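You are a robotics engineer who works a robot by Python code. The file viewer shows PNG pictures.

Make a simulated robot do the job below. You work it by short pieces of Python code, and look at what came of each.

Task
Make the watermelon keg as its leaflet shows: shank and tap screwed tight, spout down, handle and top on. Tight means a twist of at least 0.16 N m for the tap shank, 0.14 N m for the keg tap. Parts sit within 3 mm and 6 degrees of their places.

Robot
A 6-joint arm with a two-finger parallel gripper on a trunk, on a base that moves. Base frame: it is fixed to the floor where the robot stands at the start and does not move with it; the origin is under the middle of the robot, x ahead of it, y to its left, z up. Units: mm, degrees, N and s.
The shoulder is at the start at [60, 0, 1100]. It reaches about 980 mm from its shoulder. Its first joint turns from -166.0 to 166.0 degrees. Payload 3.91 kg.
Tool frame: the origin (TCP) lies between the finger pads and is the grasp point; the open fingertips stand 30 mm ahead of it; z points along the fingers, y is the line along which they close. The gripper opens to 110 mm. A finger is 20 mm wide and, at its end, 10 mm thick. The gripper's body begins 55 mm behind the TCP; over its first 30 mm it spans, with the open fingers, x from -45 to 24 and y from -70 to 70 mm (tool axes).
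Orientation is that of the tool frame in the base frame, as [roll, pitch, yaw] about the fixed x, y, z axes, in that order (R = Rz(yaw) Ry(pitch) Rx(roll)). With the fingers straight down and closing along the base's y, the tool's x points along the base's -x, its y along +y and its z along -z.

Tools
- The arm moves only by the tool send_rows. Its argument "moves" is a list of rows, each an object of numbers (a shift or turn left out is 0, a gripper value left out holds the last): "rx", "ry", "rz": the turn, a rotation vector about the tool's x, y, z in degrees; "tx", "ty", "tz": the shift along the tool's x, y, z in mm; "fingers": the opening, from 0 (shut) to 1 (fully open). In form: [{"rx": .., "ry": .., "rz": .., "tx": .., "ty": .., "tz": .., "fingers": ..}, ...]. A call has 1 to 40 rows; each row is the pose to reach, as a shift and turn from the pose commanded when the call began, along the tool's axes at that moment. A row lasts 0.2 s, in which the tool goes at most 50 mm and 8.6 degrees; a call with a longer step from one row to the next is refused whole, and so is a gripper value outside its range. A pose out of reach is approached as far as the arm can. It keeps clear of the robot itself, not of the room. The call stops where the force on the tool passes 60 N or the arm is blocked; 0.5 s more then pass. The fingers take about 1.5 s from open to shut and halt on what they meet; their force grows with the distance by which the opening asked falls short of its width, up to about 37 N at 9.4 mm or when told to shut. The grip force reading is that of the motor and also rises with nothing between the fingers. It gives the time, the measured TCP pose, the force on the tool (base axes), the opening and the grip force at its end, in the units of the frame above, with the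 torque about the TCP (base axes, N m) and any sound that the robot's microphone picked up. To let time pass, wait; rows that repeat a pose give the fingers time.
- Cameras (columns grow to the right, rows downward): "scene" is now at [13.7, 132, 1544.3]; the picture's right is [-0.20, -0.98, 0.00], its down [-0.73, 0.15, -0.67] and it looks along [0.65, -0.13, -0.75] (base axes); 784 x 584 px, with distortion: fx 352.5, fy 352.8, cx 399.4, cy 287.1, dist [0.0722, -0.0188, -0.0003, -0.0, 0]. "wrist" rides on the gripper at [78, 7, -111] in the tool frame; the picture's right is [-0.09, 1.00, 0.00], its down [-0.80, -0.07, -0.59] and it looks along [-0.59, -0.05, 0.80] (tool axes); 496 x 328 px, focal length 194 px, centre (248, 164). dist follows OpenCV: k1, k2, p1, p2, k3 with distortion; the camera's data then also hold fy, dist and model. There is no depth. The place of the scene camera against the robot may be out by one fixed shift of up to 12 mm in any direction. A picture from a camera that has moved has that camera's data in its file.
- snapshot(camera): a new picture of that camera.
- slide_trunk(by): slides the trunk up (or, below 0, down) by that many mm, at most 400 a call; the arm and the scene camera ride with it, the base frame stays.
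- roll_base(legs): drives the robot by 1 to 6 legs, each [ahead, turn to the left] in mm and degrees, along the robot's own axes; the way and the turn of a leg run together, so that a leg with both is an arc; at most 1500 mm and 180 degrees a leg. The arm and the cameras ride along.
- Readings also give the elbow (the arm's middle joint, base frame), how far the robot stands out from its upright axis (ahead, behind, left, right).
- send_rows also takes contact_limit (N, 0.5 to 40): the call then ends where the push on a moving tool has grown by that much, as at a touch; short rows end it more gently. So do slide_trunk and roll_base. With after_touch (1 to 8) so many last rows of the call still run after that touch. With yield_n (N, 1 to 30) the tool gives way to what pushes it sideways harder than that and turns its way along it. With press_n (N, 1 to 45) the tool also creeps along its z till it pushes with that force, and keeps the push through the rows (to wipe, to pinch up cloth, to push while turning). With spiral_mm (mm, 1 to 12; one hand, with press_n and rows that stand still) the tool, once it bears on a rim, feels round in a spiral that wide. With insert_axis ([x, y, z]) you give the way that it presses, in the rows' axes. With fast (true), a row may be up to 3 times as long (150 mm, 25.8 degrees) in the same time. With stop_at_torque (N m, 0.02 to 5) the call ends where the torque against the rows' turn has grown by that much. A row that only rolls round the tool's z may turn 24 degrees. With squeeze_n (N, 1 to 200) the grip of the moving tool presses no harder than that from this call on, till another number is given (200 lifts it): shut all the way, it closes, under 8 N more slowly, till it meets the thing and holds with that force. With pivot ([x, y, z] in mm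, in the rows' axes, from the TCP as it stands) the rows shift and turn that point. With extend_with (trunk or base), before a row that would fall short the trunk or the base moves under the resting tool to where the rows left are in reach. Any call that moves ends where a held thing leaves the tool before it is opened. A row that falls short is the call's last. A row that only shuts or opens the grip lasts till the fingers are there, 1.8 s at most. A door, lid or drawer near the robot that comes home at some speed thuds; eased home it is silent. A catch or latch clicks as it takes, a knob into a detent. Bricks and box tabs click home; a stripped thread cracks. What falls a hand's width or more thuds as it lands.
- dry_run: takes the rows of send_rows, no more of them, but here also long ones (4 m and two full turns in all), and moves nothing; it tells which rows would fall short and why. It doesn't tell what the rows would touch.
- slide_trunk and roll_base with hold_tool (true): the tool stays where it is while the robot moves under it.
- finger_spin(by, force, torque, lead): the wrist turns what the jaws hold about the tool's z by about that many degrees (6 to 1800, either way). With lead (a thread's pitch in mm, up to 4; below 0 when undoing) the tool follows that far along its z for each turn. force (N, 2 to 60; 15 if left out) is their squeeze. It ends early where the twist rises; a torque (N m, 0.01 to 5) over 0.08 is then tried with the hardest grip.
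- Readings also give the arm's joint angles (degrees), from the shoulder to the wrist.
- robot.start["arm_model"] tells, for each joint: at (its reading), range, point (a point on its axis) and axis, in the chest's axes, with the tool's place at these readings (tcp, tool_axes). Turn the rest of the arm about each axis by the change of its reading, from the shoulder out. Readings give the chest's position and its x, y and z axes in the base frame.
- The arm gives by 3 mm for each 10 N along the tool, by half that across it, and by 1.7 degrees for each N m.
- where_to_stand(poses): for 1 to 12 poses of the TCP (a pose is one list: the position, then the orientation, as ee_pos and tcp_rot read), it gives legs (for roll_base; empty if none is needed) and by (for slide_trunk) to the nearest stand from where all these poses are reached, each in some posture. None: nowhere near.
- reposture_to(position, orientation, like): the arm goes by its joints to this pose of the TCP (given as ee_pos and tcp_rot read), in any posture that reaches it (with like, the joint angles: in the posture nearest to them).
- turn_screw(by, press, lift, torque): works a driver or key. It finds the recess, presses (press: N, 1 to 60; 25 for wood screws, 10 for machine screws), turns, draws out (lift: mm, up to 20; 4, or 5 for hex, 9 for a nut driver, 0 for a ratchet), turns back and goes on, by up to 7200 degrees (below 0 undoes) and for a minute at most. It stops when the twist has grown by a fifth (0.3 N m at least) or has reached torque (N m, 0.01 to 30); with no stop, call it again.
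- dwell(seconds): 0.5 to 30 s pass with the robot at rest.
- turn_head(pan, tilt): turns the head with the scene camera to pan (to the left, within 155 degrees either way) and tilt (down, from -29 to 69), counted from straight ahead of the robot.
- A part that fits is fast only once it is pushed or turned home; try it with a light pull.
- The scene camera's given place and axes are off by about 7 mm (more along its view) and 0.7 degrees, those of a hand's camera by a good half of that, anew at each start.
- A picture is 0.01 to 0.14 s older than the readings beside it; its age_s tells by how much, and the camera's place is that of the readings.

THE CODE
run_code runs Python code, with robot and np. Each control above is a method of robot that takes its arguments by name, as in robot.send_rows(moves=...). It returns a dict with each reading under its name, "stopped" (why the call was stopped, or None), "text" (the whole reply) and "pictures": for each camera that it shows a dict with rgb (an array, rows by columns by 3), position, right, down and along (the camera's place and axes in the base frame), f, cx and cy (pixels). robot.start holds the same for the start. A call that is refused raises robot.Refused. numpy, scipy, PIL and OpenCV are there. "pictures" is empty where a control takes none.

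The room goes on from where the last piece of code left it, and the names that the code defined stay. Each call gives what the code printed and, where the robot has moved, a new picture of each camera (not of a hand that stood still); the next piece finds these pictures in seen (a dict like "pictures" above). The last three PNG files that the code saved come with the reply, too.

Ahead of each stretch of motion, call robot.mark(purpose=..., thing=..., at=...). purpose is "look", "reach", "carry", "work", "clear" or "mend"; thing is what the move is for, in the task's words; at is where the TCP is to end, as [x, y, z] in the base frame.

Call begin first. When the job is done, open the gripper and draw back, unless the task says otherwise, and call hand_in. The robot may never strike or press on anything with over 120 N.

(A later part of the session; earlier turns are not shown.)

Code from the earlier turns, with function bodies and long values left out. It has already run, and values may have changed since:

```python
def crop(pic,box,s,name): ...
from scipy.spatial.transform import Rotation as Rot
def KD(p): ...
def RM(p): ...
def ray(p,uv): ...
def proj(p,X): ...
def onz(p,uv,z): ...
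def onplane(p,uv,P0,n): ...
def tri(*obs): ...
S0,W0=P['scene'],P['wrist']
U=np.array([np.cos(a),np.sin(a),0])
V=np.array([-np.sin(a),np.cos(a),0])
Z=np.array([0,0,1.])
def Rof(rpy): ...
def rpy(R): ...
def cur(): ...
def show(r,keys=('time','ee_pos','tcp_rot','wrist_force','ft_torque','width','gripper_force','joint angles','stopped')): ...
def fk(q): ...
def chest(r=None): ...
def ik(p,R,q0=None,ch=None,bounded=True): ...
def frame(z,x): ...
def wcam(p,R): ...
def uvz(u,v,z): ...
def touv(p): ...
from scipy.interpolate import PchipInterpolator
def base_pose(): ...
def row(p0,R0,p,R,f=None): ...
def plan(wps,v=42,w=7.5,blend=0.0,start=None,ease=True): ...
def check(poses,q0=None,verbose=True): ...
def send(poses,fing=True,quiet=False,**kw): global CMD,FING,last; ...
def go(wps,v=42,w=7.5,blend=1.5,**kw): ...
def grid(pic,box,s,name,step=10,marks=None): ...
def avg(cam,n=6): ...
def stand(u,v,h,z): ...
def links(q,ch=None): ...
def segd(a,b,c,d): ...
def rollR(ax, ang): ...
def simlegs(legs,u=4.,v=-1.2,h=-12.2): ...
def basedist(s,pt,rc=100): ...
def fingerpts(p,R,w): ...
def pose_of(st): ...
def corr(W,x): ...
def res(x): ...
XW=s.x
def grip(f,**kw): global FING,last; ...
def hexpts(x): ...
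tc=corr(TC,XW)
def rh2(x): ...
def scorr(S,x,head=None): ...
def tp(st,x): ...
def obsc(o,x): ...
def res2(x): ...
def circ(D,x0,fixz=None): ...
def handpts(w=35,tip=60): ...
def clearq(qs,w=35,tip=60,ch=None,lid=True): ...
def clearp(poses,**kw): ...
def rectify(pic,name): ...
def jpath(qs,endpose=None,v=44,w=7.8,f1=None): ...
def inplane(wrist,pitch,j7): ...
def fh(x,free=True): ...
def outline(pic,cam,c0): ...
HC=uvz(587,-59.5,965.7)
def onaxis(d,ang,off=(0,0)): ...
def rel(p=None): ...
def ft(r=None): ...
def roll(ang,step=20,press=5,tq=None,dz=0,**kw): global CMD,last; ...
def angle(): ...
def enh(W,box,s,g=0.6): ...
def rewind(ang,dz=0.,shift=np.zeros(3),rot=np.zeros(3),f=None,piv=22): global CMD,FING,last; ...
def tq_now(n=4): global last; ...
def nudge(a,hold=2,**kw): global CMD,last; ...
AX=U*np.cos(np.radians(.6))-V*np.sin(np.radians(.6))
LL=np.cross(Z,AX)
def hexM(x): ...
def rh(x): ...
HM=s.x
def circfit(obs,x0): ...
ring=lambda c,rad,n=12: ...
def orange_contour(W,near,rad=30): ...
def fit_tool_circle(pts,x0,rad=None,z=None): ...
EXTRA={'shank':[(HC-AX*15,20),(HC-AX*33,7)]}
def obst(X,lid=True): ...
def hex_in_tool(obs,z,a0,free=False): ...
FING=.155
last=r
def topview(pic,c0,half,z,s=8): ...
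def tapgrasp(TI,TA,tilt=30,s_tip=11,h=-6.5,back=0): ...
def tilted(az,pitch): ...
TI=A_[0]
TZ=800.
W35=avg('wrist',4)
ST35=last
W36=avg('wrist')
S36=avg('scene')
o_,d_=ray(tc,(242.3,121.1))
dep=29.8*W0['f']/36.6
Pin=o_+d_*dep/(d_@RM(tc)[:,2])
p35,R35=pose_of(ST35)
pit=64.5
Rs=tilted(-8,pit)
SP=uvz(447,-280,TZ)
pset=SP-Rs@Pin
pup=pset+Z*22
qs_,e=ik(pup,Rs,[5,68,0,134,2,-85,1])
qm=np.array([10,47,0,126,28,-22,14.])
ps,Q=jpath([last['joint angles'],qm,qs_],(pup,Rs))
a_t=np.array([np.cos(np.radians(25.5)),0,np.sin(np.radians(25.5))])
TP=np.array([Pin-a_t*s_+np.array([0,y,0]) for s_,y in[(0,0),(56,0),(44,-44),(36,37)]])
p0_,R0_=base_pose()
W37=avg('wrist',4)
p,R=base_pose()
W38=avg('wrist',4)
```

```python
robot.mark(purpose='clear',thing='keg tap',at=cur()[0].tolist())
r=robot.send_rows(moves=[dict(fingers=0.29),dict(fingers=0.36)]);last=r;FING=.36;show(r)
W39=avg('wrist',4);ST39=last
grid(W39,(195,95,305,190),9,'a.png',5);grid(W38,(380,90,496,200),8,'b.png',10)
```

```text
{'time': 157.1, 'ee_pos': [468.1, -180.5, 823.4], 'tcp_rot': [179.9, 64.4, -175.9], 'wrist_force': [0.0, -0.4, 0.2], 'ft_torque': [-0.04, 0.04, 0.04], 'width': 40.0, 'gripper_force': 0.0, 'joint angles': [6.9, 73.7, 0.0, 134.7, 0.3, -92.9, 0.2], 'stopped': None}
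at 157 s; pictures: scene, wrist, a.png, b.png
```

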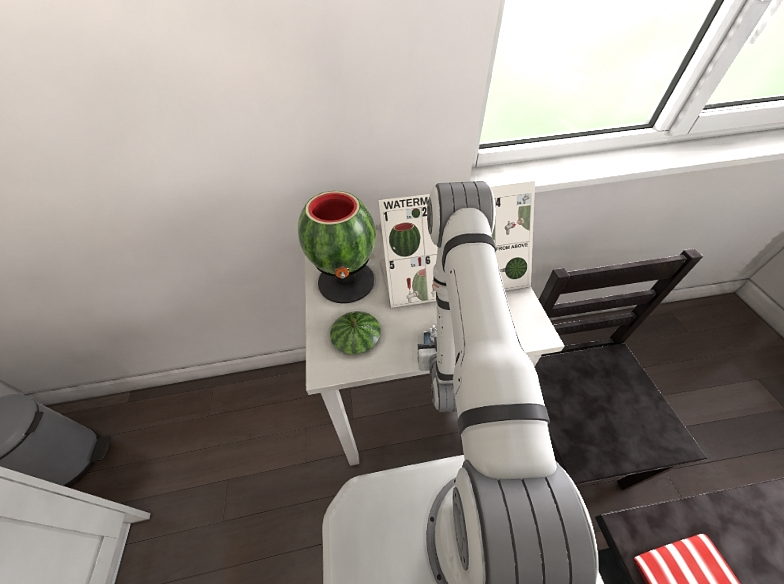

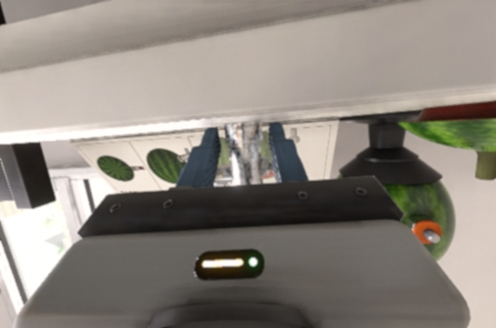

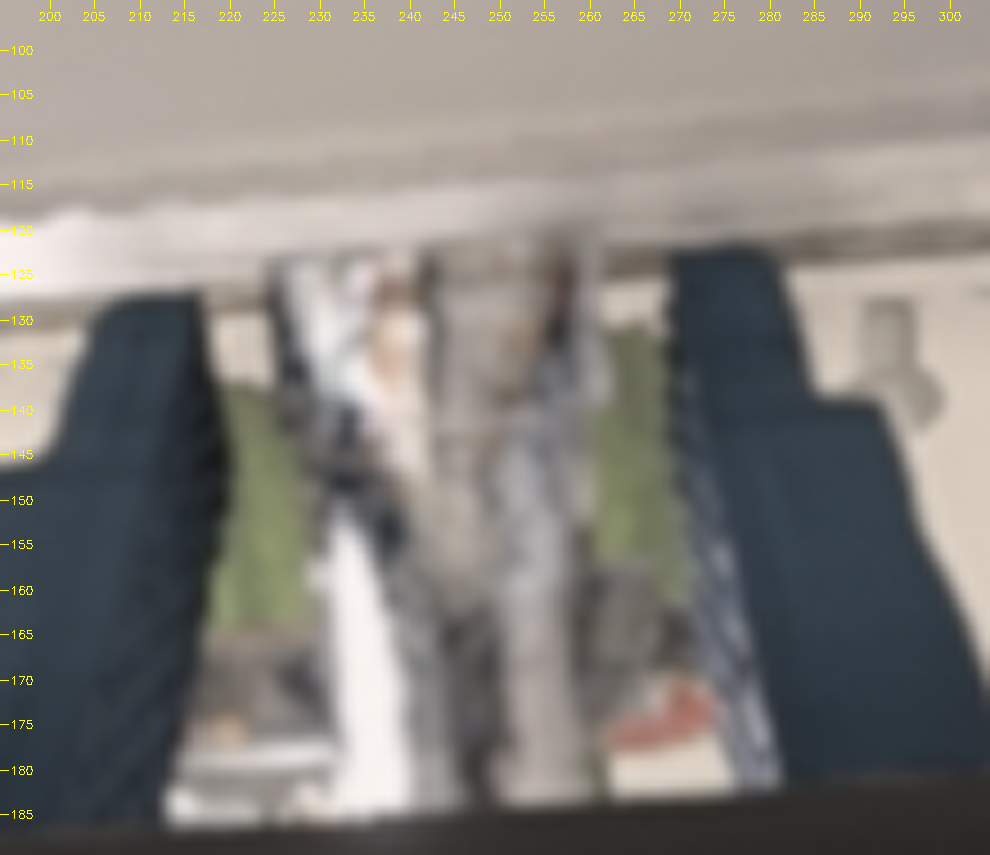

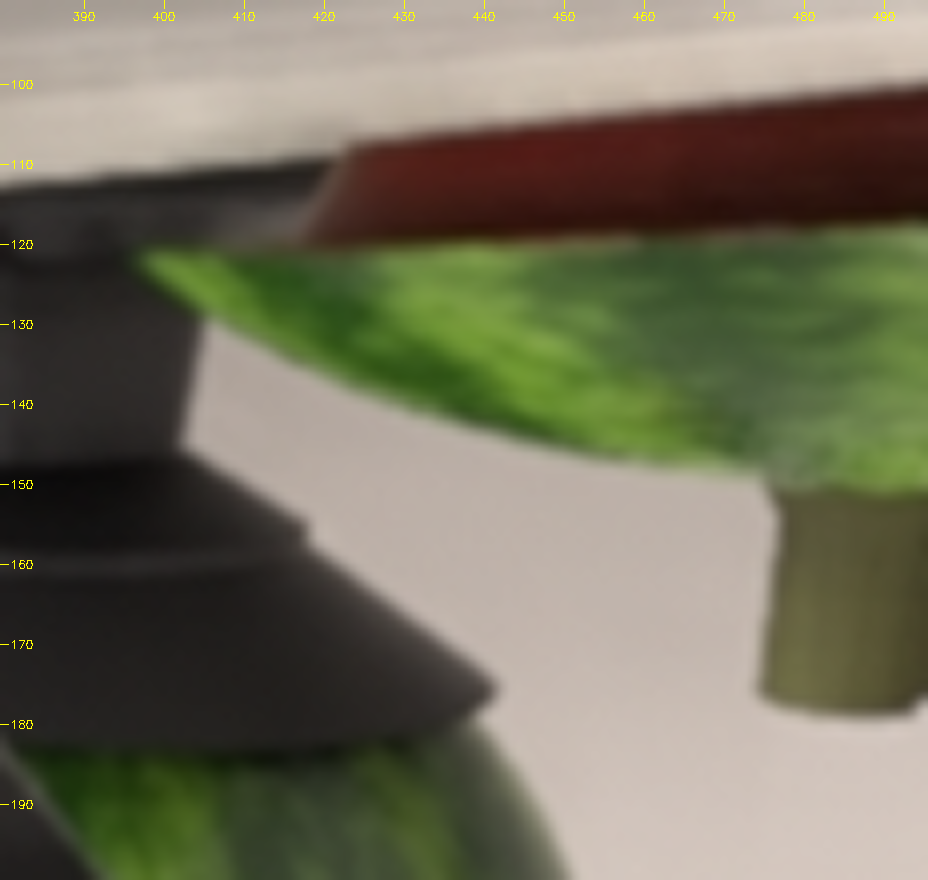

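```python
p,R=cur();TS=p+R@np.array([12.5,-0.2,31]);TS[2]=TZ;print(touv(TS))
stem=R[:,1].copy();stem[2]=0;stem/=np.linalg.norm(stem)
EXTRA['tap']=[(TS+Z*h,15) for h in(8,28,45)]+[(TS+Z*44-stem*30,10),(TS+Z*44-stem*40,8),(TS+Z*36+stem*30,6)]
Rv=frame(-Z,stem);pv=TS+Z*(56.5+30+18)
qv,_=ik(pv,Rv,[6,45,0,116,0,18,85])
qa,_=ik(p-R[:,2]*42+Z*2,R);qb_,_=ik(uvz(400,-277,905),tilted(-8,45)@Rot.from_euler('z',20,degrees=True).as_matrix(),qa)
print(qa,qb_,qv)
ps,Q=jpath([last['joint angles'],qa,qb_,qv],(pv,Rv),f1=0.4)
print(len(ps),clearq(Q[2:],w=44,tip=30))
for (p_,R_,f),q in zip(ps,Q): print(touv(p_),q)
p0_,R0_=base_pose();print(robot.dry_run(moves=[row(p0_,R0_,p,R) for p,R,f in ps])['text'])
```

```text
[ 441.7 -278.7  800. ]
[  6.8  73.5   0.  141.3   0.6 -99.2   0.4] [  7.9  48.2   0.  145.5  -0.3 -58.7  19.9] [  7.2  43.1   0.  117.5   0.   19.3  90.3]
17 {'melon': 121, 'leaf': 106, 'table': 34, 'wall': 391, 'lid': 79, 'shank': 125, 'tap': -3, 'arm_melon': 181, 'arm_leaf': 193, 'arm_table': 215, 'arm_wall': 406, 'arm_lid': 163, 'arm_shank': 213, 'arm_tap': 173}
[ 400.1 -273.1  833.3] [  6.9  73.7   0.  138.1   0.5 -96.5   0.2]
[ 384.4 -272.   858.2] [  7.   68.7   0.  143.4   0.4 -93.7   3.1]
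[ 401.8 -276.   887.1] [  7.5  58.9   0.  144.8   0.1 -80.5   8.9]
[ 407.7 -278.1  904.8] [  7.8  51.8   0.  145.3  -0.2 -68.6  14.5]
[ 401.1 -277.7  905.4] [  7.9  48.3   0.  145.5  -0.3 -59.4  19.5]
[ 388.2 -275.9  894.6] [  7.9  47.4   0.  145.3  -0.3 -52.1  24.1]
[ 377.7 -274.4  885.7] [  7.9  46.6   0.  144.6  -0.3 -44.7  29.1]
[ 370.3 -273.3  878.8] [  7.9  45.9   0.  143.3  -0.3 -37.2  34.6]
[ 366.5 -272.7  874. ] [  7.8  45.2   0.  141.6  -0.3 -29.8  40.5]
[ 366.5 -272.5  871.4] [  7.8  44.6   0.  139.4  -0.3 -22.4  46.7]
[ 370.4 -272.9  871. ] [  7.8  44.2   0.  136.7  -0.3 -15.1  53.3]
[ 378.1 -273.6  872.9] [  7.7  43.8   0.  133.7  -0.2  -7.9  60.1]
[ 389.4 -274.7  877.1] [  7.6  43.5   0.  130.2  -0.2  -0.9  67.2]
[ 403.7 -275.9  883.5] [  7.5  43.3   0.  126.4  -0.1   5.8  74.5]
[ 420.7 -277.3  892.3] [  7.4  43.2   0.  122.3  -0.1  12.4  81.9]
[ 434.8 -278.2  900.3] [  7.3  43.1   0.  119.1  -0.   17.2  87.6]
[ 441.7 -278.7  904.5] [  7.2  43.1   0.  117.5   0.   19.3  90.3]
every row is in reach
at 157 s; pictures: scene, wrist
```

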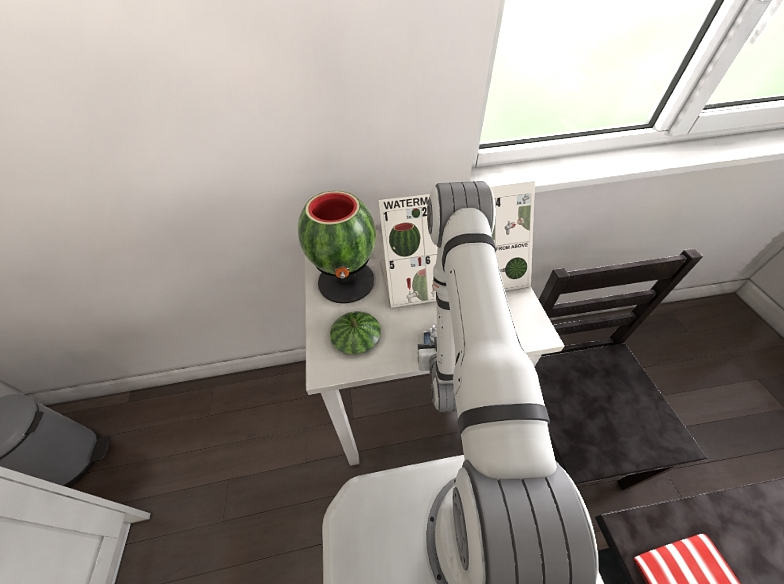

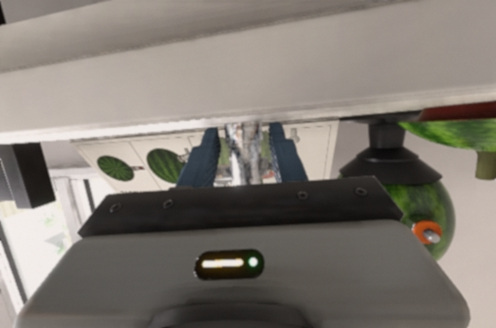

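```python
p,R=cur();tip0=p+R[:,2]*30;azp=-7.6;hdir=U*np.cos(np.radians(azp))+V*np.sin(np.radians(azp))
tipv=pv-Z*30
rollend=np.degrees(Rot.from_matrix(tilted(azp,0).T@Rv).as_rotvec()[2]);print(rollend)
keys=np.array([0,1.3,2.6,7,12,15.5])
tips=np.array([tip0,tip0-R[:,2]*18+Z*1,tip0-R[:,2]*40+Z*2,TS-hdir*42+Z*62,TS-hdir*18+Z*78,tipv])
pits=[64.4,64.4,61,38,12,0];rols=[0,0,1,30,70,rollend]
fs=[PchipInterpolator(keys,y) for y in(tips,pits,rols)]
ts=np.r_[np.arange(0.8,15,0.93),15.25,15.5]
ps=[]
for t in ts:
    R_=tilted(azp,float(fs[1](t)))@Rot.from_euler('z',float(fs[2](t)),degrees=True).as_matrix()
    if t<1.4: R_=R
    ps.append((fs[0](t)-R_[:,2]*30,R_,0.36+0.04*min(1,t/5)))
o=check(ps);Q=[np.insert(q[:6],2,0) for q in o];print(clearq(Q[2:],w=44,tip=29))
print(max(np.degrees(Rot.from_matrix(a[1].T@b[1]).magnitude()) for a,b in zip(ps,ps[1:])))
print([round(obst(p_+handpts(44,-60)@R_.T)['tap']) for p_,R_,_ in ps])
for (p_,R_,f),q in zip(ps,Q): print(touv(p_),q)
```

```text
90.40981673026332
n 18 qmin [  6.9  39.5 117.5  -1.4 -95.9   0.1   0. ] qmax [  7.3  73.6 146.1   0.5  19.3  90.3   0. ] end [  7.2  43.1 117.5   0.   19.3  90.3   0. ] maxstep [ 0.3  5.3  3.7  1.6 10.6  7.9]
{'melon': 121, 'leaf': 106, 'table': 21, 'wall': 391, 'lid': 66, 'shank': 125, 'tap': 15, 'arm_melon': 181, 'arm_leaf': 193, 'arm_table': 243, 'arm_wall': 406, 'arm_lid': 131, 'arm_shank': 213, 'arm_tap': 182}
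9.442925722415438
[6, 9, 18, 21, 26, 30, 30, 30, 29, 28, 28, 28, 28, 28, 28, 29, 29, 30]
[ 409.9 -274.   828.6] [  6.9  73.6   0.  136.4   0.5 -94.4   0.3]
[ 396.2 -272.3  835.8] [  7.2  73.2   0.  138.9  -0.1 -95.9   0.1]
[ 384.2 -270.6  844.8] [  7.2  70.7   0.  142.   -0.1 -93.4   1. ]
[ 381.4 -270.3  854.1] [  7.2  66.7   0.  143.9  -0.1 -87.6   4.1]
[ 379.9 -270.3  863.8] [  7.3  61.8   0.  145.4  -0.1 -79.3  10. ]
[ 379.7 -270.3  873.2] [  7.3  56.4   0.  146.1  -0.1 -69.3  17.4]
[ 380.6 -270.5  881.3] [  7.3  51.5   0.  145.9  -0.1 -58.8  25.2]
[ 382.6 -270.8  887.6] [  7.3  47.6   0.  144.9  -0.1 -48.8  32.2]
[ 387.1 -271.4  893.3] [  7.3  44.2   0.  142.9  -0.1 -38.4  39.6]
[ 393.9 -272.3  898.5] [  7.2  41.7   0.  140.1  -0.2 -27.9  47.5]
[ 401.9 -273.4  902.8] [  7.2  40.1   0.  136.6  -0.2 -17.8  55.4]
[ 410.  -274.4  905.9] [  7.2  39.5   0.  133.   -0.3  -8.8  63.1]
[ 417.4 -275.4  907.3] [  7.2  39.7   0.  129.4  -1.4  -1.3  71. ]
[ 423.9 -276.3  907.6] [  7.2  40.2   0.  126.2   0.2   5.1  75.4]
[ 430.3 -277.2  907.3] [  7.2  41.1   0.  123.    0.1  10.8  81.2]
[ 436.7 -278.   906.2] [  7.2  42.1   0.  119.9   0.   15.8  86.4]
[ 440.  -278.4  905.1] [  7.2  42.8   0.  118.3   0.   18.2  89. ]
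[ 441.7 -278.7  904.5] [  7.2  43.1   0.  117.5   0.   19.3  90.3]
at 157 s; pictures: none, as the robot has not moved
```

```python
tips=np.array([tip0,tip0-R[:,2]*18+Z*1,tip0-R[:,2]*37+Z*2,TS-hdir*34+Z*60,TS-hdir*14+Z*78,tipv])
fs=[PchipInterpolator(keys,y) for y in(tips,pits,rols)]
ts=np.r_[0.8,1.7,np.arange(2.6,15.1,0.8),15.5]
ps=[]
for t in ts:
    R_=tilted(azp,float(fs[1](t)))@Rot.from_euler('z',float(fs[2](t)),degrees=True).as_matrix()
    if t<1.4: R_=R
    ps.append((fs[0](t)-R_[:,2]*30,R_,0.36+0.04*min(1,t/5)))
o=check(ps);st=max(np.degrees(Rot.from_matrix(a[1].T@b[1]).magnitude()) for a,b in zip(ps,ps[1:]));print(st)
print([round(obst(p_+handpts(44,-60)@R_.T)['tap']) for p_,R_,_ in ps])
assert st<8.55
robot.mark(purpose='reach',thing='keg tap',at=pv.tolist())
CMD=None
r=send(ps)
W40=avg('wrist');S40=avg('scene');ST40=last;c40=corr(W40,XW)
grid(W40,(195,65,295,175),10,'a.png',5,marks=proj(c40,ring(TS+Z*56.5,12)+ring(TS+Z*15,15)))
```

```text
n 19 qmin [  6.9  39.7 117.5  -0.4 -95.8   0.    0. ] qmax [  7.3  73.6 144.9   1.7  19.3  90.3   0. ] end [  7.2  43.1 117.5   0.   19.3  90.3   0. ] maxstep [0.3 4.5 3.  2.1 9.  6.8]
8.120860510272319
[5, 9, 15, 16, 19, 22, 25, 25, 26, 26, 26, 27, 28, 29, 29, 29, 29, 30, 30]
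{'time': 161.4, 'ee_pos': [489.4, -179.5, 903.5], 'tcp_rot': [179.8, 0.1, 94.3], 'wrist_force': [0.1, -0.4, 0.8], 'ft_torque': [-0.03, 0.02, -0.01], 'width': 44.0, 'gripper_force': 0.0, 'joint angles': [7.1, 43.0, 0.0, 117.7, -0.4, 19.1, 90.9], 'stopped': None}
at 161 s; pictures: scene, wrist, a.png
```

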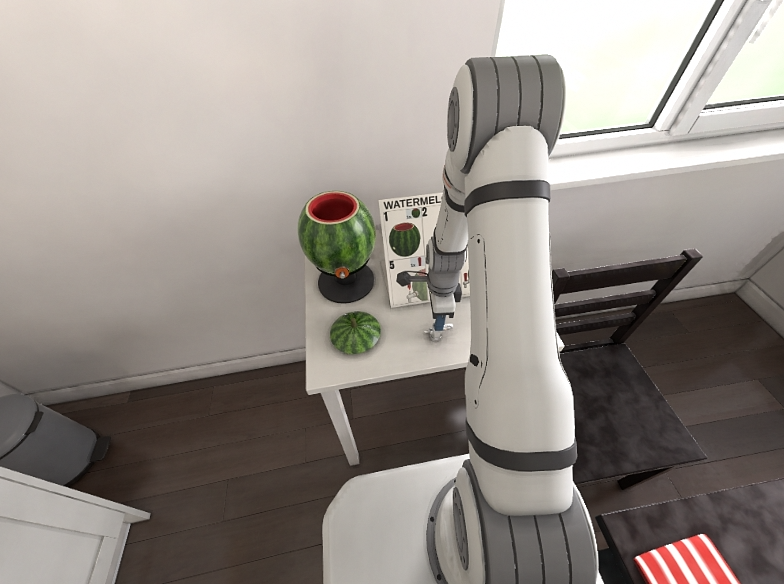

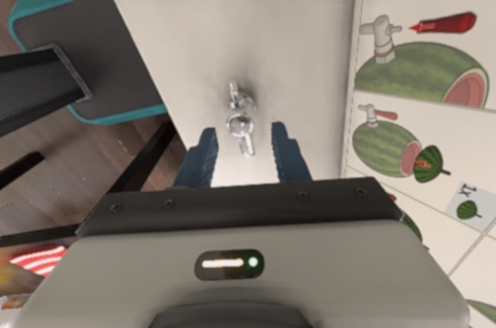

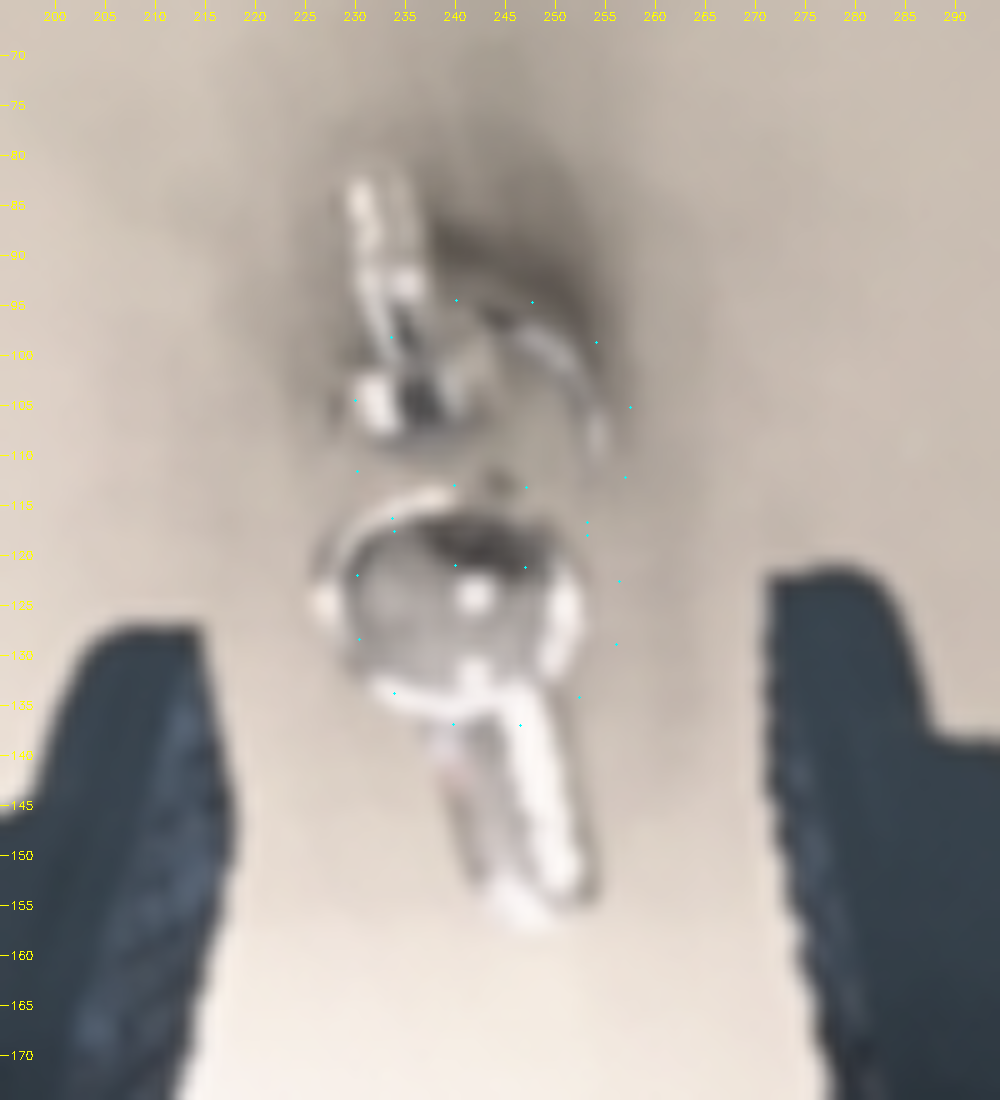

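```python
p,R=cur();zn=p[2]-(TZ+55)
nose=onz(tc,(239.6,124.8),zn);st_=onz(tc,(232,81.5),zn+19.5);sp_=onz(tc,(248.3,155.5),zn+11.5)
print(nose,st_,sp_,np.linalg.norm(onz(tc,(226.3,125.5),zn)-onz(tc,(253,124),zn)))
yaw=np.degrees(np.arctan2(st_[1]-sp_[1],st_[0]-sp_[0]));print('yaw',yaw,np.linalg.norm((st_-nose)[:2]),np.linalg.norm((sp_-nose)[:2]))
Pn=p+R@nose;print(touv(Pn),touv(TS))
Rv=frame(-Z,R@np.array([np.cos(np.radians(yaw)),np.sin(np.radians(yaw)),0]))
pg=Pn.copy();pg[2]=TZ+24+30
robot.mark(purpose='reach',thing='keg tap',at=pg.tolist())
CMD=None
r=go([(pg+Z*38,Rv),(pg,Rv)],v=12,w=6,blend=0.5,contact_limit=3)
W41=avg('wrist');ST41=last;c41=corr(W41,XW);print(touv(cur()[0]))
zz=cur()[0][2]-TZ
grid(W41,(200,75,290,190),9,'a.png',5,marks=np.r_[proj(tc,[[12*np.cos(a),12*np.sin(a),zz-55] for a in np.arange(0,6.28,.52)]),proj(tc,[[37,0,zz-36],[-43,0,zz-44]])])
```

```text
[ 0.2 -4.1 48.5] [32.7 -7.5 68. ] [-41.3   0.   60. ] 23.96774948104656
yaw -5.836048698547992 32.62292474919689 41.737827769816526
[ 436.6 -278.2  855. ] [ 441.7 -278.7  800. ]
{'time': 163.8, 'ee_pos': [485.8, -178.8, 855.0], 'tcp_rot': [-179.9, 0.1, 100.2], 'wrist_force': [-0.5, -0.5, 0.1], 'ft_torque': [0.01, 0.01, -0.01], 'width': 44.0, 'gripper_force': 0.1, 'joint angles': [7.1, 49.5, 0.0, 116.4, -0.5, 14.2, 84.9], 'stopped': None}
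[ 437.  -277.4  855. ]
at 164 s; pictures: scene, wrist, a.png
```

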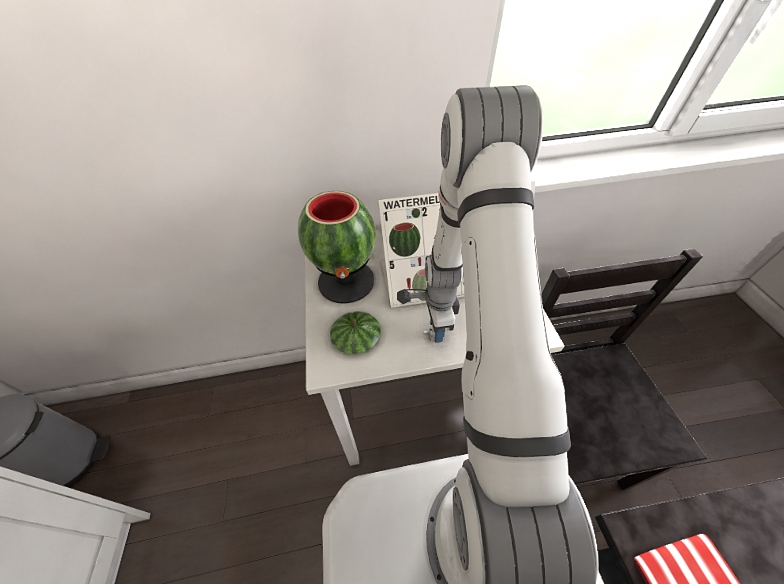

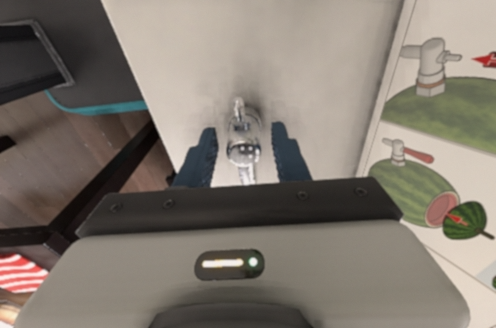

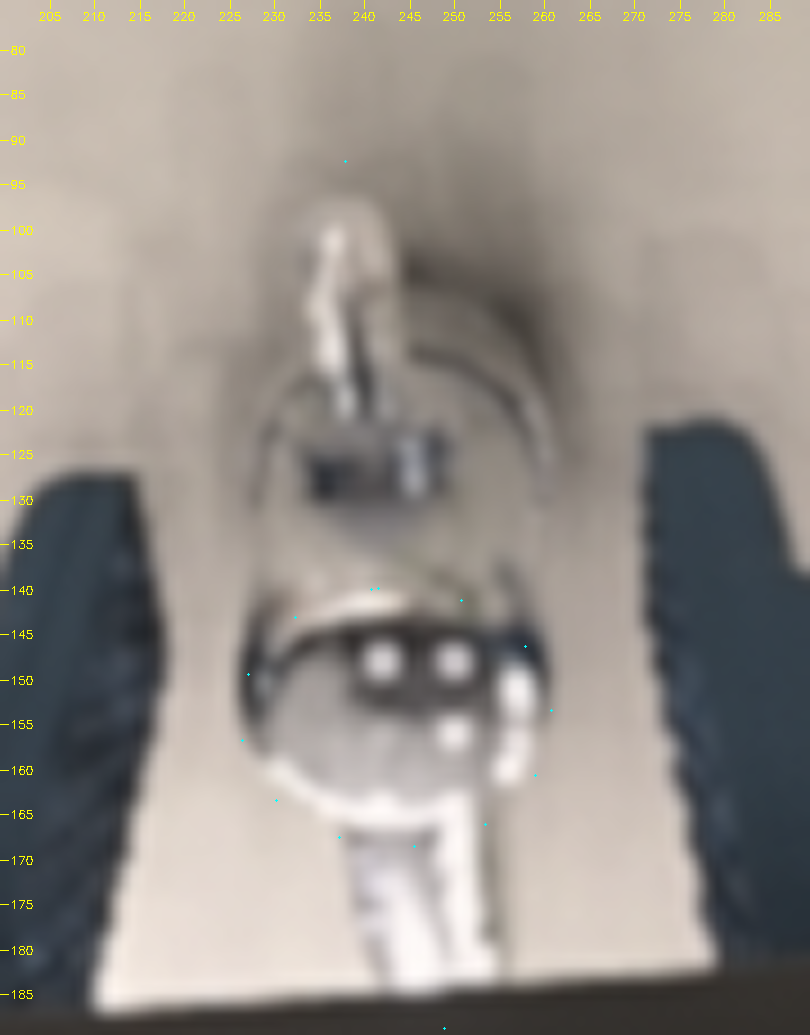

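```python
robot.mark(purpose='reach',thing='keg tap',at=cur()[0].tolist())
r=grip(0)
W42=avg('wrist');ST42=last;ZIN=cur()[0][2]-TZ;print(ZIN)
EXTRA.pop('tap')
p1,R1=onaxis(-125,15);q1t,e=ik(p1,R1,[-30,61,0,131,30,-101,-160]);print(q1t,e)
qn=np.array(last['joint angles']);p,R=cur()
qa,_=ik(p+Z*45,R)
qb_=inplane(uvz(385,-240,1180),18,20);qc_=inplane(uvz(295,-165,1110),62,-90)
print(qa,qb_,qc_)
ps,Q=jpath([qn,qa,qb_,qc_,q1t],(p1,R1),v=40,w=15)
print(len(ps),clearq(Q[1:],w=24,tip=58))
for (p_,R_,f),q in zip(ps,Q): print(touv(p_),q)
grid(W42,(200,75,290,190),8,'a.png',5)
```

```text
{'time': 164.6, 'ee_pos': [485.3, -178.8, 855.1], 'tcp_rot': [-179.9, 0.1, 100.2], 'wrist_force': [0.4, -0.4, 0.4], 'ft_torque': [-0.02, 0.04, -0.02], 'width': 24.9, 'gripper_force': 37.1, 'joint angles': [7.0, 49.4, 0.0, 116.5, -0.6, 14.1, 85.0], 'stopped': None}
55.10000000000002
[ -31.3   62.2    0.   132.4   32.2 -102.4 -157.3] 0.0
[  7.1  43.4   0.  118.3  -0.3  18.3  84.7] [  2.8  29.2   0.  129.3   0.    3.4  20. ] [-10.1  36.5   0.  142.5   0.  -61.  -90. ]
22 {'melon': 43, 'leaf': 119, 'table': 57, 'wall': 370, 'lid': 81, 'shank': 19, 'arm_melon': 189, 'arm_leaf': 207, 'arm_table': 260, 'arm_wall': 416, 'arm_lid': 106, 'arm_shank': 219}
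[ 436.3 -278.4  873.5] [  7.   46.7   0.  117.2  -0.5  16.2  85. ]
[ 435.4 -277.8  912.5] [  7.   41.1   0.  119.6  -0.3  18.1  83.4]
[ 438.5 -272.6  946. ] [  6.3  35.7   0.  122.6  -0.1  15.9  71.8]
[ 442.1 -266.1  964. ] [  5.5  32.8   0.  124.6  -0.1  13.1  58.5]
[ 445.2 -259.3  975.3] [  4.6  30.9   0.  126.3  -0.   10.1  45. ]
[ 447.3 -251.8  981.9] [  3.7  29.7   0.  127.8  -0.    6.8  31.6]
[ 447.  -243.3  982.5] [  2.6  29.2   0.  129.6   0.    2.9  18.2]
[ 446.2 -234.1  979.7] [  1.5  29.4   0.  131.5   0.   -2.3   5. ]
[ 447.2 -224.7  977.7] [  0.3  29.8   0.  133.6   0.   -8.6  -8. ]
[ 449.7 -214.8  977.2] [ -0.9  30.3   0.  135.6   0.  -15.8 -20.8]
[ 453.  -204.1  978.7] [ -2.2  31.    0.  137.5   0.  -23.6 -33.3]
[ 457.  -192.3  982.5] [ -3.6  31.9   0.  139.2   0.  -31.7 -45.7]
[ 461.3 -179.2  988.6] [ -5.1  33.    0.  140.6   0.  -40.  -58. ]
[ 465.6 -164.4  996.7] [ -6.8  34.2   0.  141.7   0.  -48.2 -70.2]
[ 470.1 -147.3 1006.4] [ -8.8  35.5   0.  142.4   0.  -56.2 -82.3]
[ 474.8 -127.8 1016.2] [-11.   37.1   0.  142.5   0.2 -63.7 -94.6]
[ 479.1 -108.9 1019. ] [ -14.1   40.1    0.   141.8    2.9  -71.8 -107.8]
[ 481.7  -93.4 1012.5] [ -17.9   44.7    0.   140.3    8.5  -80.  -121.2]
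[480.5 -81.2 999.3] [ -22.2   50.1    0.   138.2   15.8  -87.8 -133.9]
[474.5 -70.5 983.3] [ -26.5   55.9    0.   135.6   23.7  -95.  -145.4]
[466.6 -62.3 971.2] [ -29.8   60.2    0.   133.5   29.6 -100.1 -153.6]
[462.  -58.2 965.7] [ -31.3   62.2    0.   132.4   32.2 -102.4 -157.3]
at 165 s; pictures: scene, wrist, a.png
```

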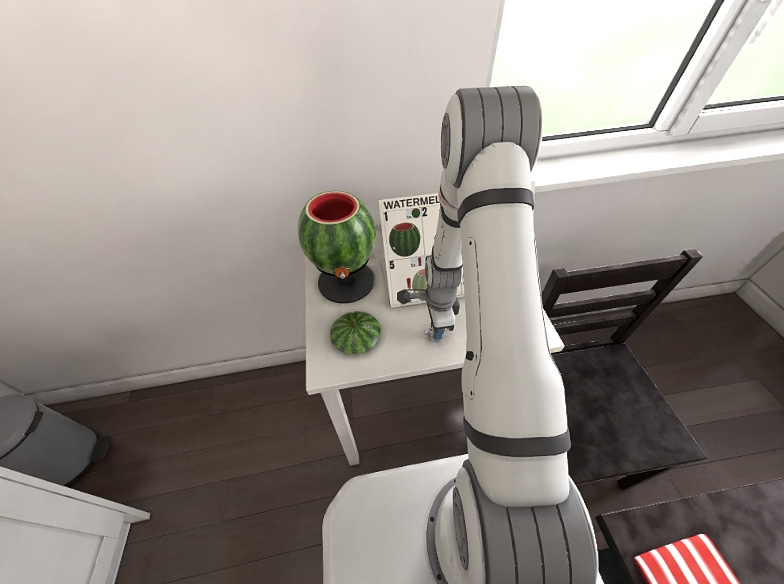

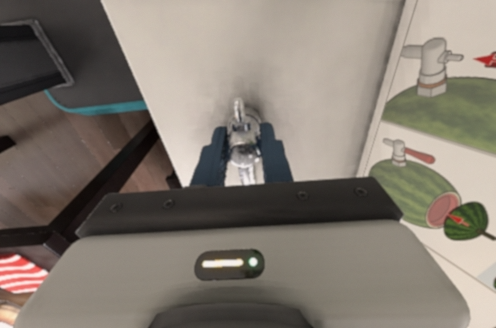

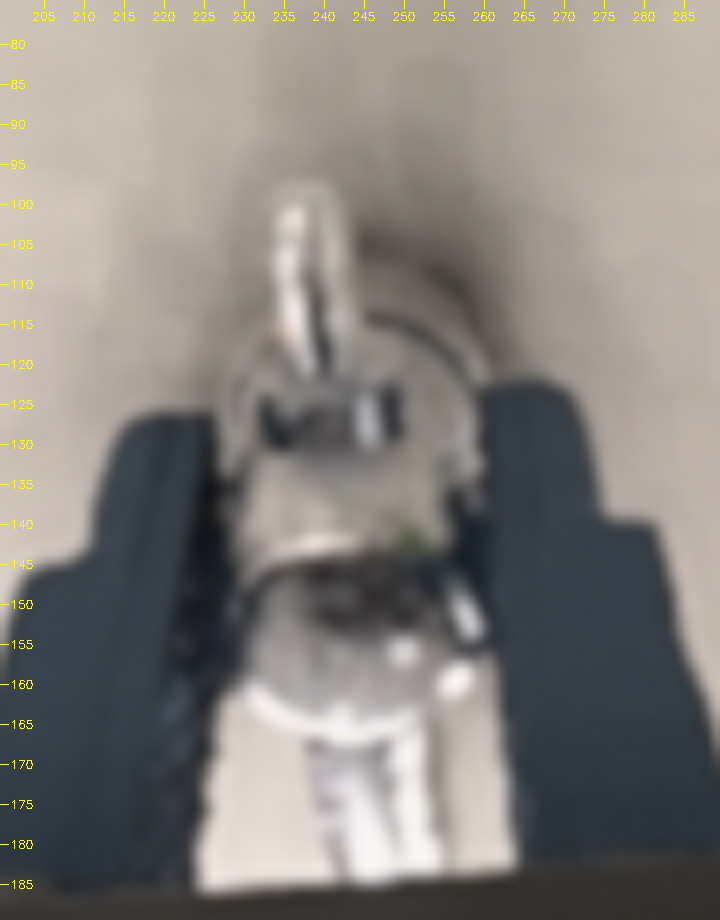

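```python
p1,R1=onaxis(-130,22);q1t,e=ik(p1,R1,q1t)
qc_=inplane(uvz(288,-165,1100),62,-90)
ps,Q=jpath([qn,qa,qb_,qc_,q1t],(p1,R1),v=36,w=14)
print(len(ps),clearq(Q[1:],w=24,tip=58),Q.max(0))
p0_,R0_=base_pose();d=robot.dry_run(moves=[row(p0_,R0_,p,R) for p,R,f in ps])['text'];print(d)
assert d.startswith('every row')
robot.mark(purpose='carry',thing='keg tap',at=p1.tolist())
r=send(ps,fast=True)
W43=avg('wrist');ST43=last;c43=corr(W43,XW);print(rel(),angle())
grid(W43,(200,70,290,190),9,'a.png',5,marks=proj(c43,hexM(HM)))
```

```text
23 {'melon': 51, 'leaf': 120, 'table': 52, 'wall': 378, 'lid': 78, 'shank': 24, 'arm_melon': 186, 'arm_leaf': 202, 'arm_table': 255, 'arm_wall': 414, 'arm_lid': 108, 'arm_shank': 217} [  7.   62.3   0.  143.2  32.8  18.3  85. ]
would fall short: row 16, 17, 18, 19, 20, 21, 22, 23 (row 16: joint 4 at its end (1 is at the shoulder); short by 11.0 mm and 199.0 degrees; another posture of the arm reaches the last pose; with extend_with the robot looks for a place from which the rows are in reach)
Traceback (most recent call last):
  File "code68", line 7, in <module>
    assert d.startswith('every row')
           ~~~~~~~~~~~~^^^^^^^^^^^^^
AssertionError
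at 165 s; pictures: scene, wrist
```

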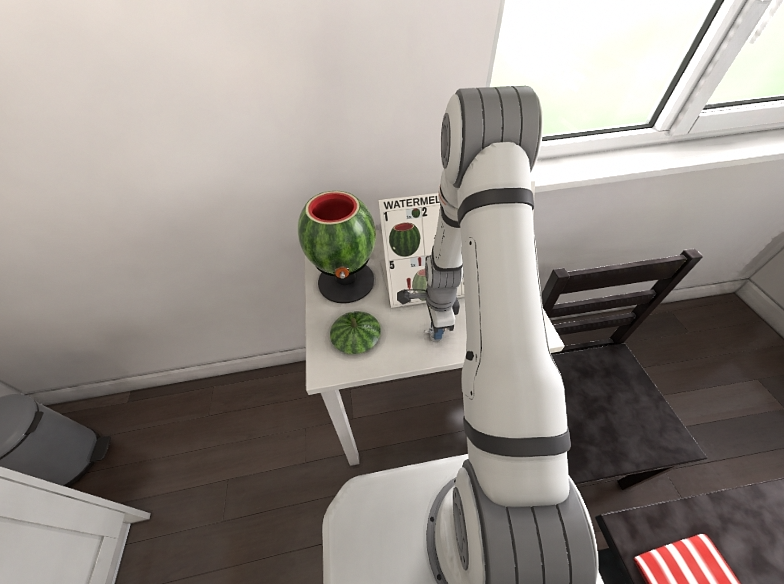

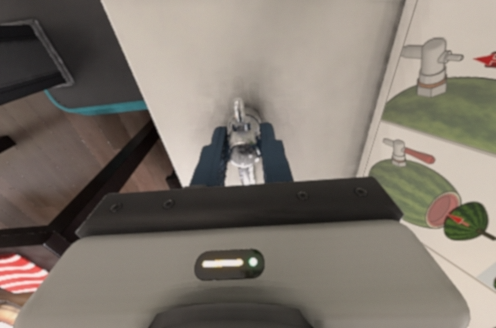

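```python
def rows_of(ch,p0,R0,fing=True):
    out=[];prev=np.zeros(3)
    for p,R,f in ch:
        d=row(p0,R0,p,R,(f if fing and abs(f-FING)>1e-6 else None));rv=np.array([d['rx'],d['ry'],d['rz']]);n=np.linalg.norm(rv)
        if n>1e-6:
            alt=rv*(n-360)/n
            if np.linalg.norm(alt-prev)<np.linalg.norm(rv-prev): rv=alt
        d.update(rx=float(rv[0]),ry=float(rv[1]),rz=float(rv[2]));prev=rv;out.append(d)
    return out
def send(poses,fing=True,quiet=False,**kw):
    global last,CMD,FING
    r=None
    for i in range(0,len(poses),40):
        ch=poses[i:i+40];p0,R0=base_pose()
        r=robot.send_rows(moves=rows_of(ch,p0,R0,fing),**kw);last=r
        if fing: FING=ch[-1][2]
        CMD=(np.array(ch[-1][0]),ch[-1][1]) if not r['stopped'] and not any(k in kw for k in('press_n','yield_n')) else None
        if r['stopped']: break
    if not quiet: show(r)
    return r
def dry(ps): return robot.dry_run(moves=rows_of(ps,*base_pose()))['text']
print([np.round([d['rx'],d['ry'],d['rz']]).tolist() for d in rows_of(ps,*base_pose())][12:])
print(dry(ps))
```

```text
[[-22.0, -49.0, -135.0], [-21.0, -60.0, -144.0], [-18.0, -73.0, -152.0], [-14.0, -87.0, -159.0], [-8.0, -102.0, -164.0], [3.0, -117.0, -166.0], [20.0, -131.0, -165.0], [42.0, -140.0, -161.0], [68.0, -145.0, -155.0], [87.0, -147.0, -148.0], [96.0, -147.0, -144.0]]
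every row is in reach
at 165 s; pictures: scene, wrist
```

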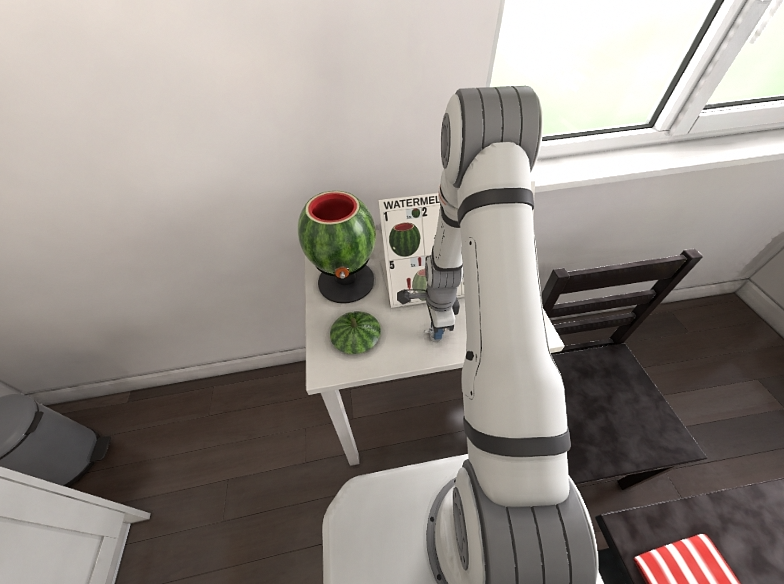

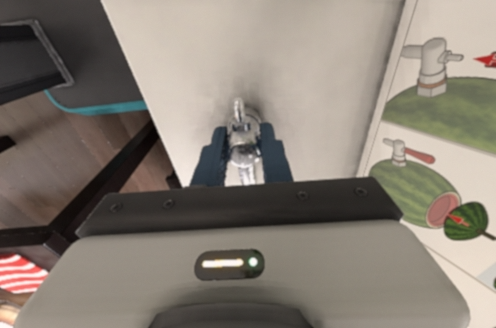

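```python
robot.mark(purpose='carry',thing='keg tap',at=p1.tolist())
try:
    r=send(ps,fast=True)
except robot.Refused as e:
    print('refused',e)
    ps,Q=jpath([qn,qa,qb_,qc_,q1t],(p1,R1),v=33,w=12);r=send(ps,fast=True)
W43=avg('wrist');ST43=last;c43=corr(W43,XW);print(rel(),angle())
grid(W43,(200,70,290,190),9,'a.png',5,marks=proj(c43,hexM(HM)))
```

```text
{'time': 169.7, 'ee_pos': [459.4, 39.3, 965.8], 'tcp_rot': [-89.6, -68.2, -78.6], 'wrist_force': [0.2, 0.0, -1.9], 'ft_torque': [0.0, -0.01, 0.02], 'width': 24.9, 'gripper_force': 36.9, 'joint angles': [-31.8, 62.1, 0.0, 132.9, 32.7, -102.8, -150.1], 'stopped': None}
[-129.7   -0.5    0.1] 21.799879638704837
at 170 s; pictures: scene, wrist, a.png
```

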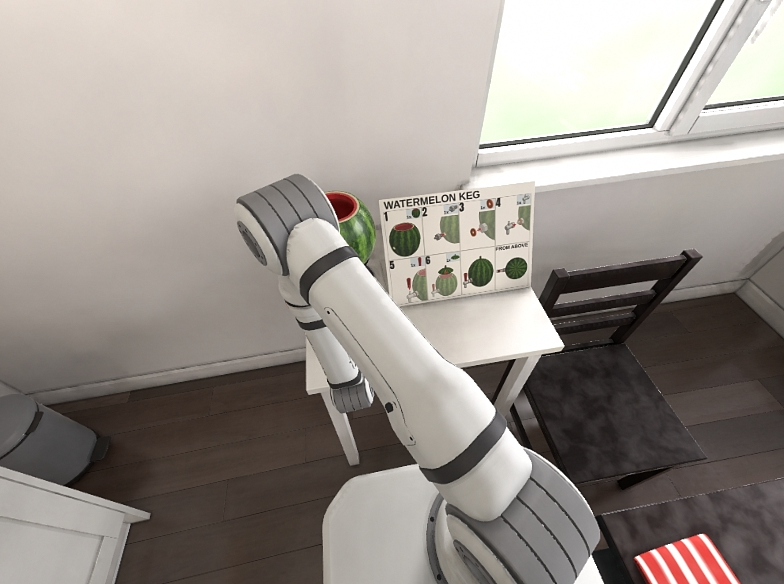

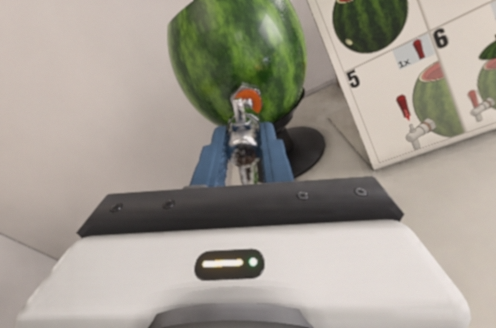

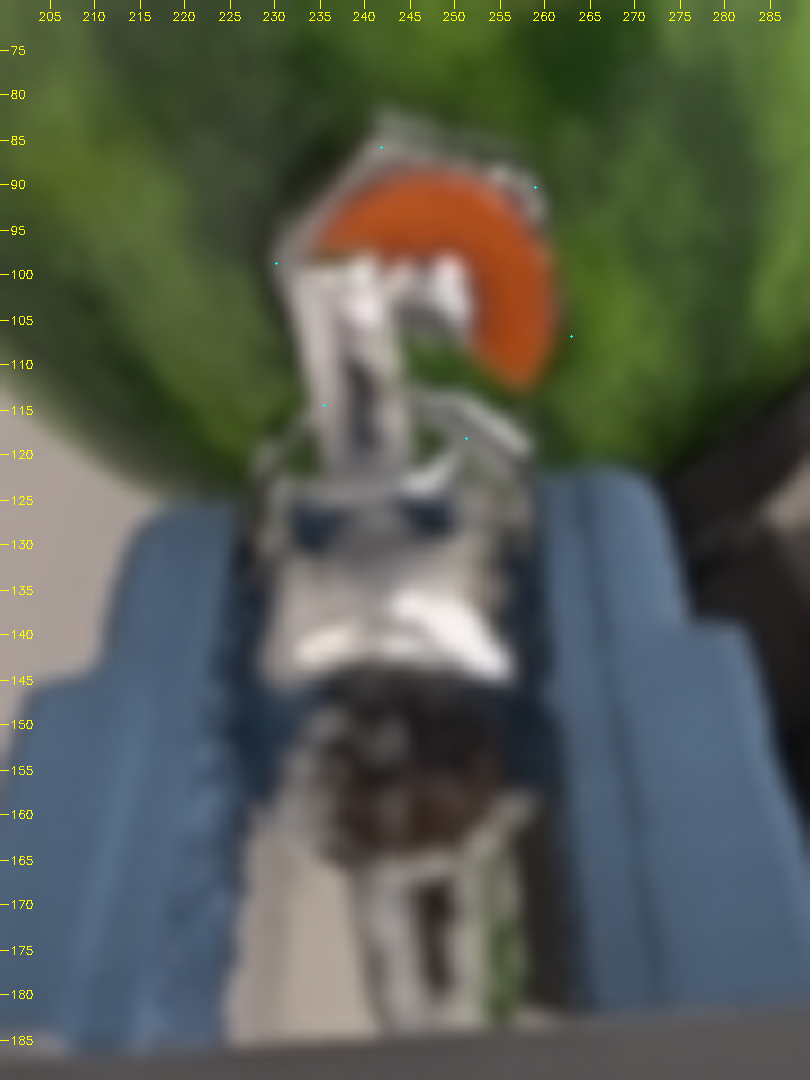

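```python
zf=-rel()[0]-22.1
hx,e=hex_in_tool({0:(242,85.7),1:(259,90.6),5:(230,98.6)},zf,-11);print(hx,e)
ow=[(234.2,96.3),(238,91.7),(243,89),(249,88.4),(255,91),(259.5,96),(261.2,102.5),(260.6,108.5),(258.5,112.5)]
print(fit_tool_circle(ow,[0,0,zf-2,16],z=zf-2))
p,R=cur();cface=p+R@np.array([hx[0],hx[1],zf]);print('face rel',rel(cface))
cface=0.6*cface+0.4*(HC-AX*22.1-LL*0.3+Z*0.3)
Rt=rollR(AX,14);off=np.array([0.3,-0.2,0])
pa=cface-AX*(16.5+55+6)-Rt@off;pb=cface-AX*(3+55)-Rt@off
robot.mark(purpose='carry',thing='keg tap',at=pb.tolist())
CMD=None
r=go([(pa,Rt)],v=15);print(rel(),angle(),ft())
W44=avg('wrist');ST44=last
r=send(plan([(pb,Rt)],v=1.5,ease=False),contact_limit=3);print(rel(),ft())
W45=avg('wrist');ST45=last
grid(W44,(205,80,285,160),10,'a.png',5);grid(W45,(205,80,285,160),10,'b.png',5)
```

```text
[ -0.9   2.1  -9.7 107.6] [-0.   0.2 -0.1 -0.   0.1 -0.1]
(array([ -1.4,   2.4, 105.6,  16.6]), 0.25)
face rel [-22.1  -1.8  -1.3]
{'time': 170.9, 'ee_pos': [488.6, 46.4, 966.6], 'tcp_rot': [-91.5, -76.1, -76.9], 'wrist_force': [0.0, 0.3, -0.9], 'ft_torque': [-0.03, 0.05, 0.02], 'width': 24.9, 'gripper_force': 36.9, 'joint angles': [-29.1, 61.4, 0.0, 129.4, 29.6, -99.1, -160.7], 'stopped': None}
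[-99.6   0.6   0.9] 13.895421430843577 {'F': [0.1, 0.3, -0.9], 'T': [-0.019, 0.055, 0.02]}
{'time': 172.8, 'ee_pos': [495.9, 47.0, 964.7], 'tcp_rot': [-90.8, -75.9, -77.7], 'wrist_force': [0.9, -0.3, 1.4], 'ft_torque': [-0.01, -0.09, -0.02], 'width': 24.9, 'gripper_force': 36.6, 'joint angles': [-28.4, 61.4, 0.0, 128.5, 28.9, -98.6, -161.1], 'stopped': "stopped in row 7: the force on the tool changed by as much as was asked; the commanded pose now lies on the row's line, as far along as the tool got"}
[-92.4  -0.3  -1. ] {'F': [0.8, -0.5, 1.4], 'T': [-0.028, -0.086, -0.02]}
at 173 s; pictures: scene, wrist, a.png, b.png
```

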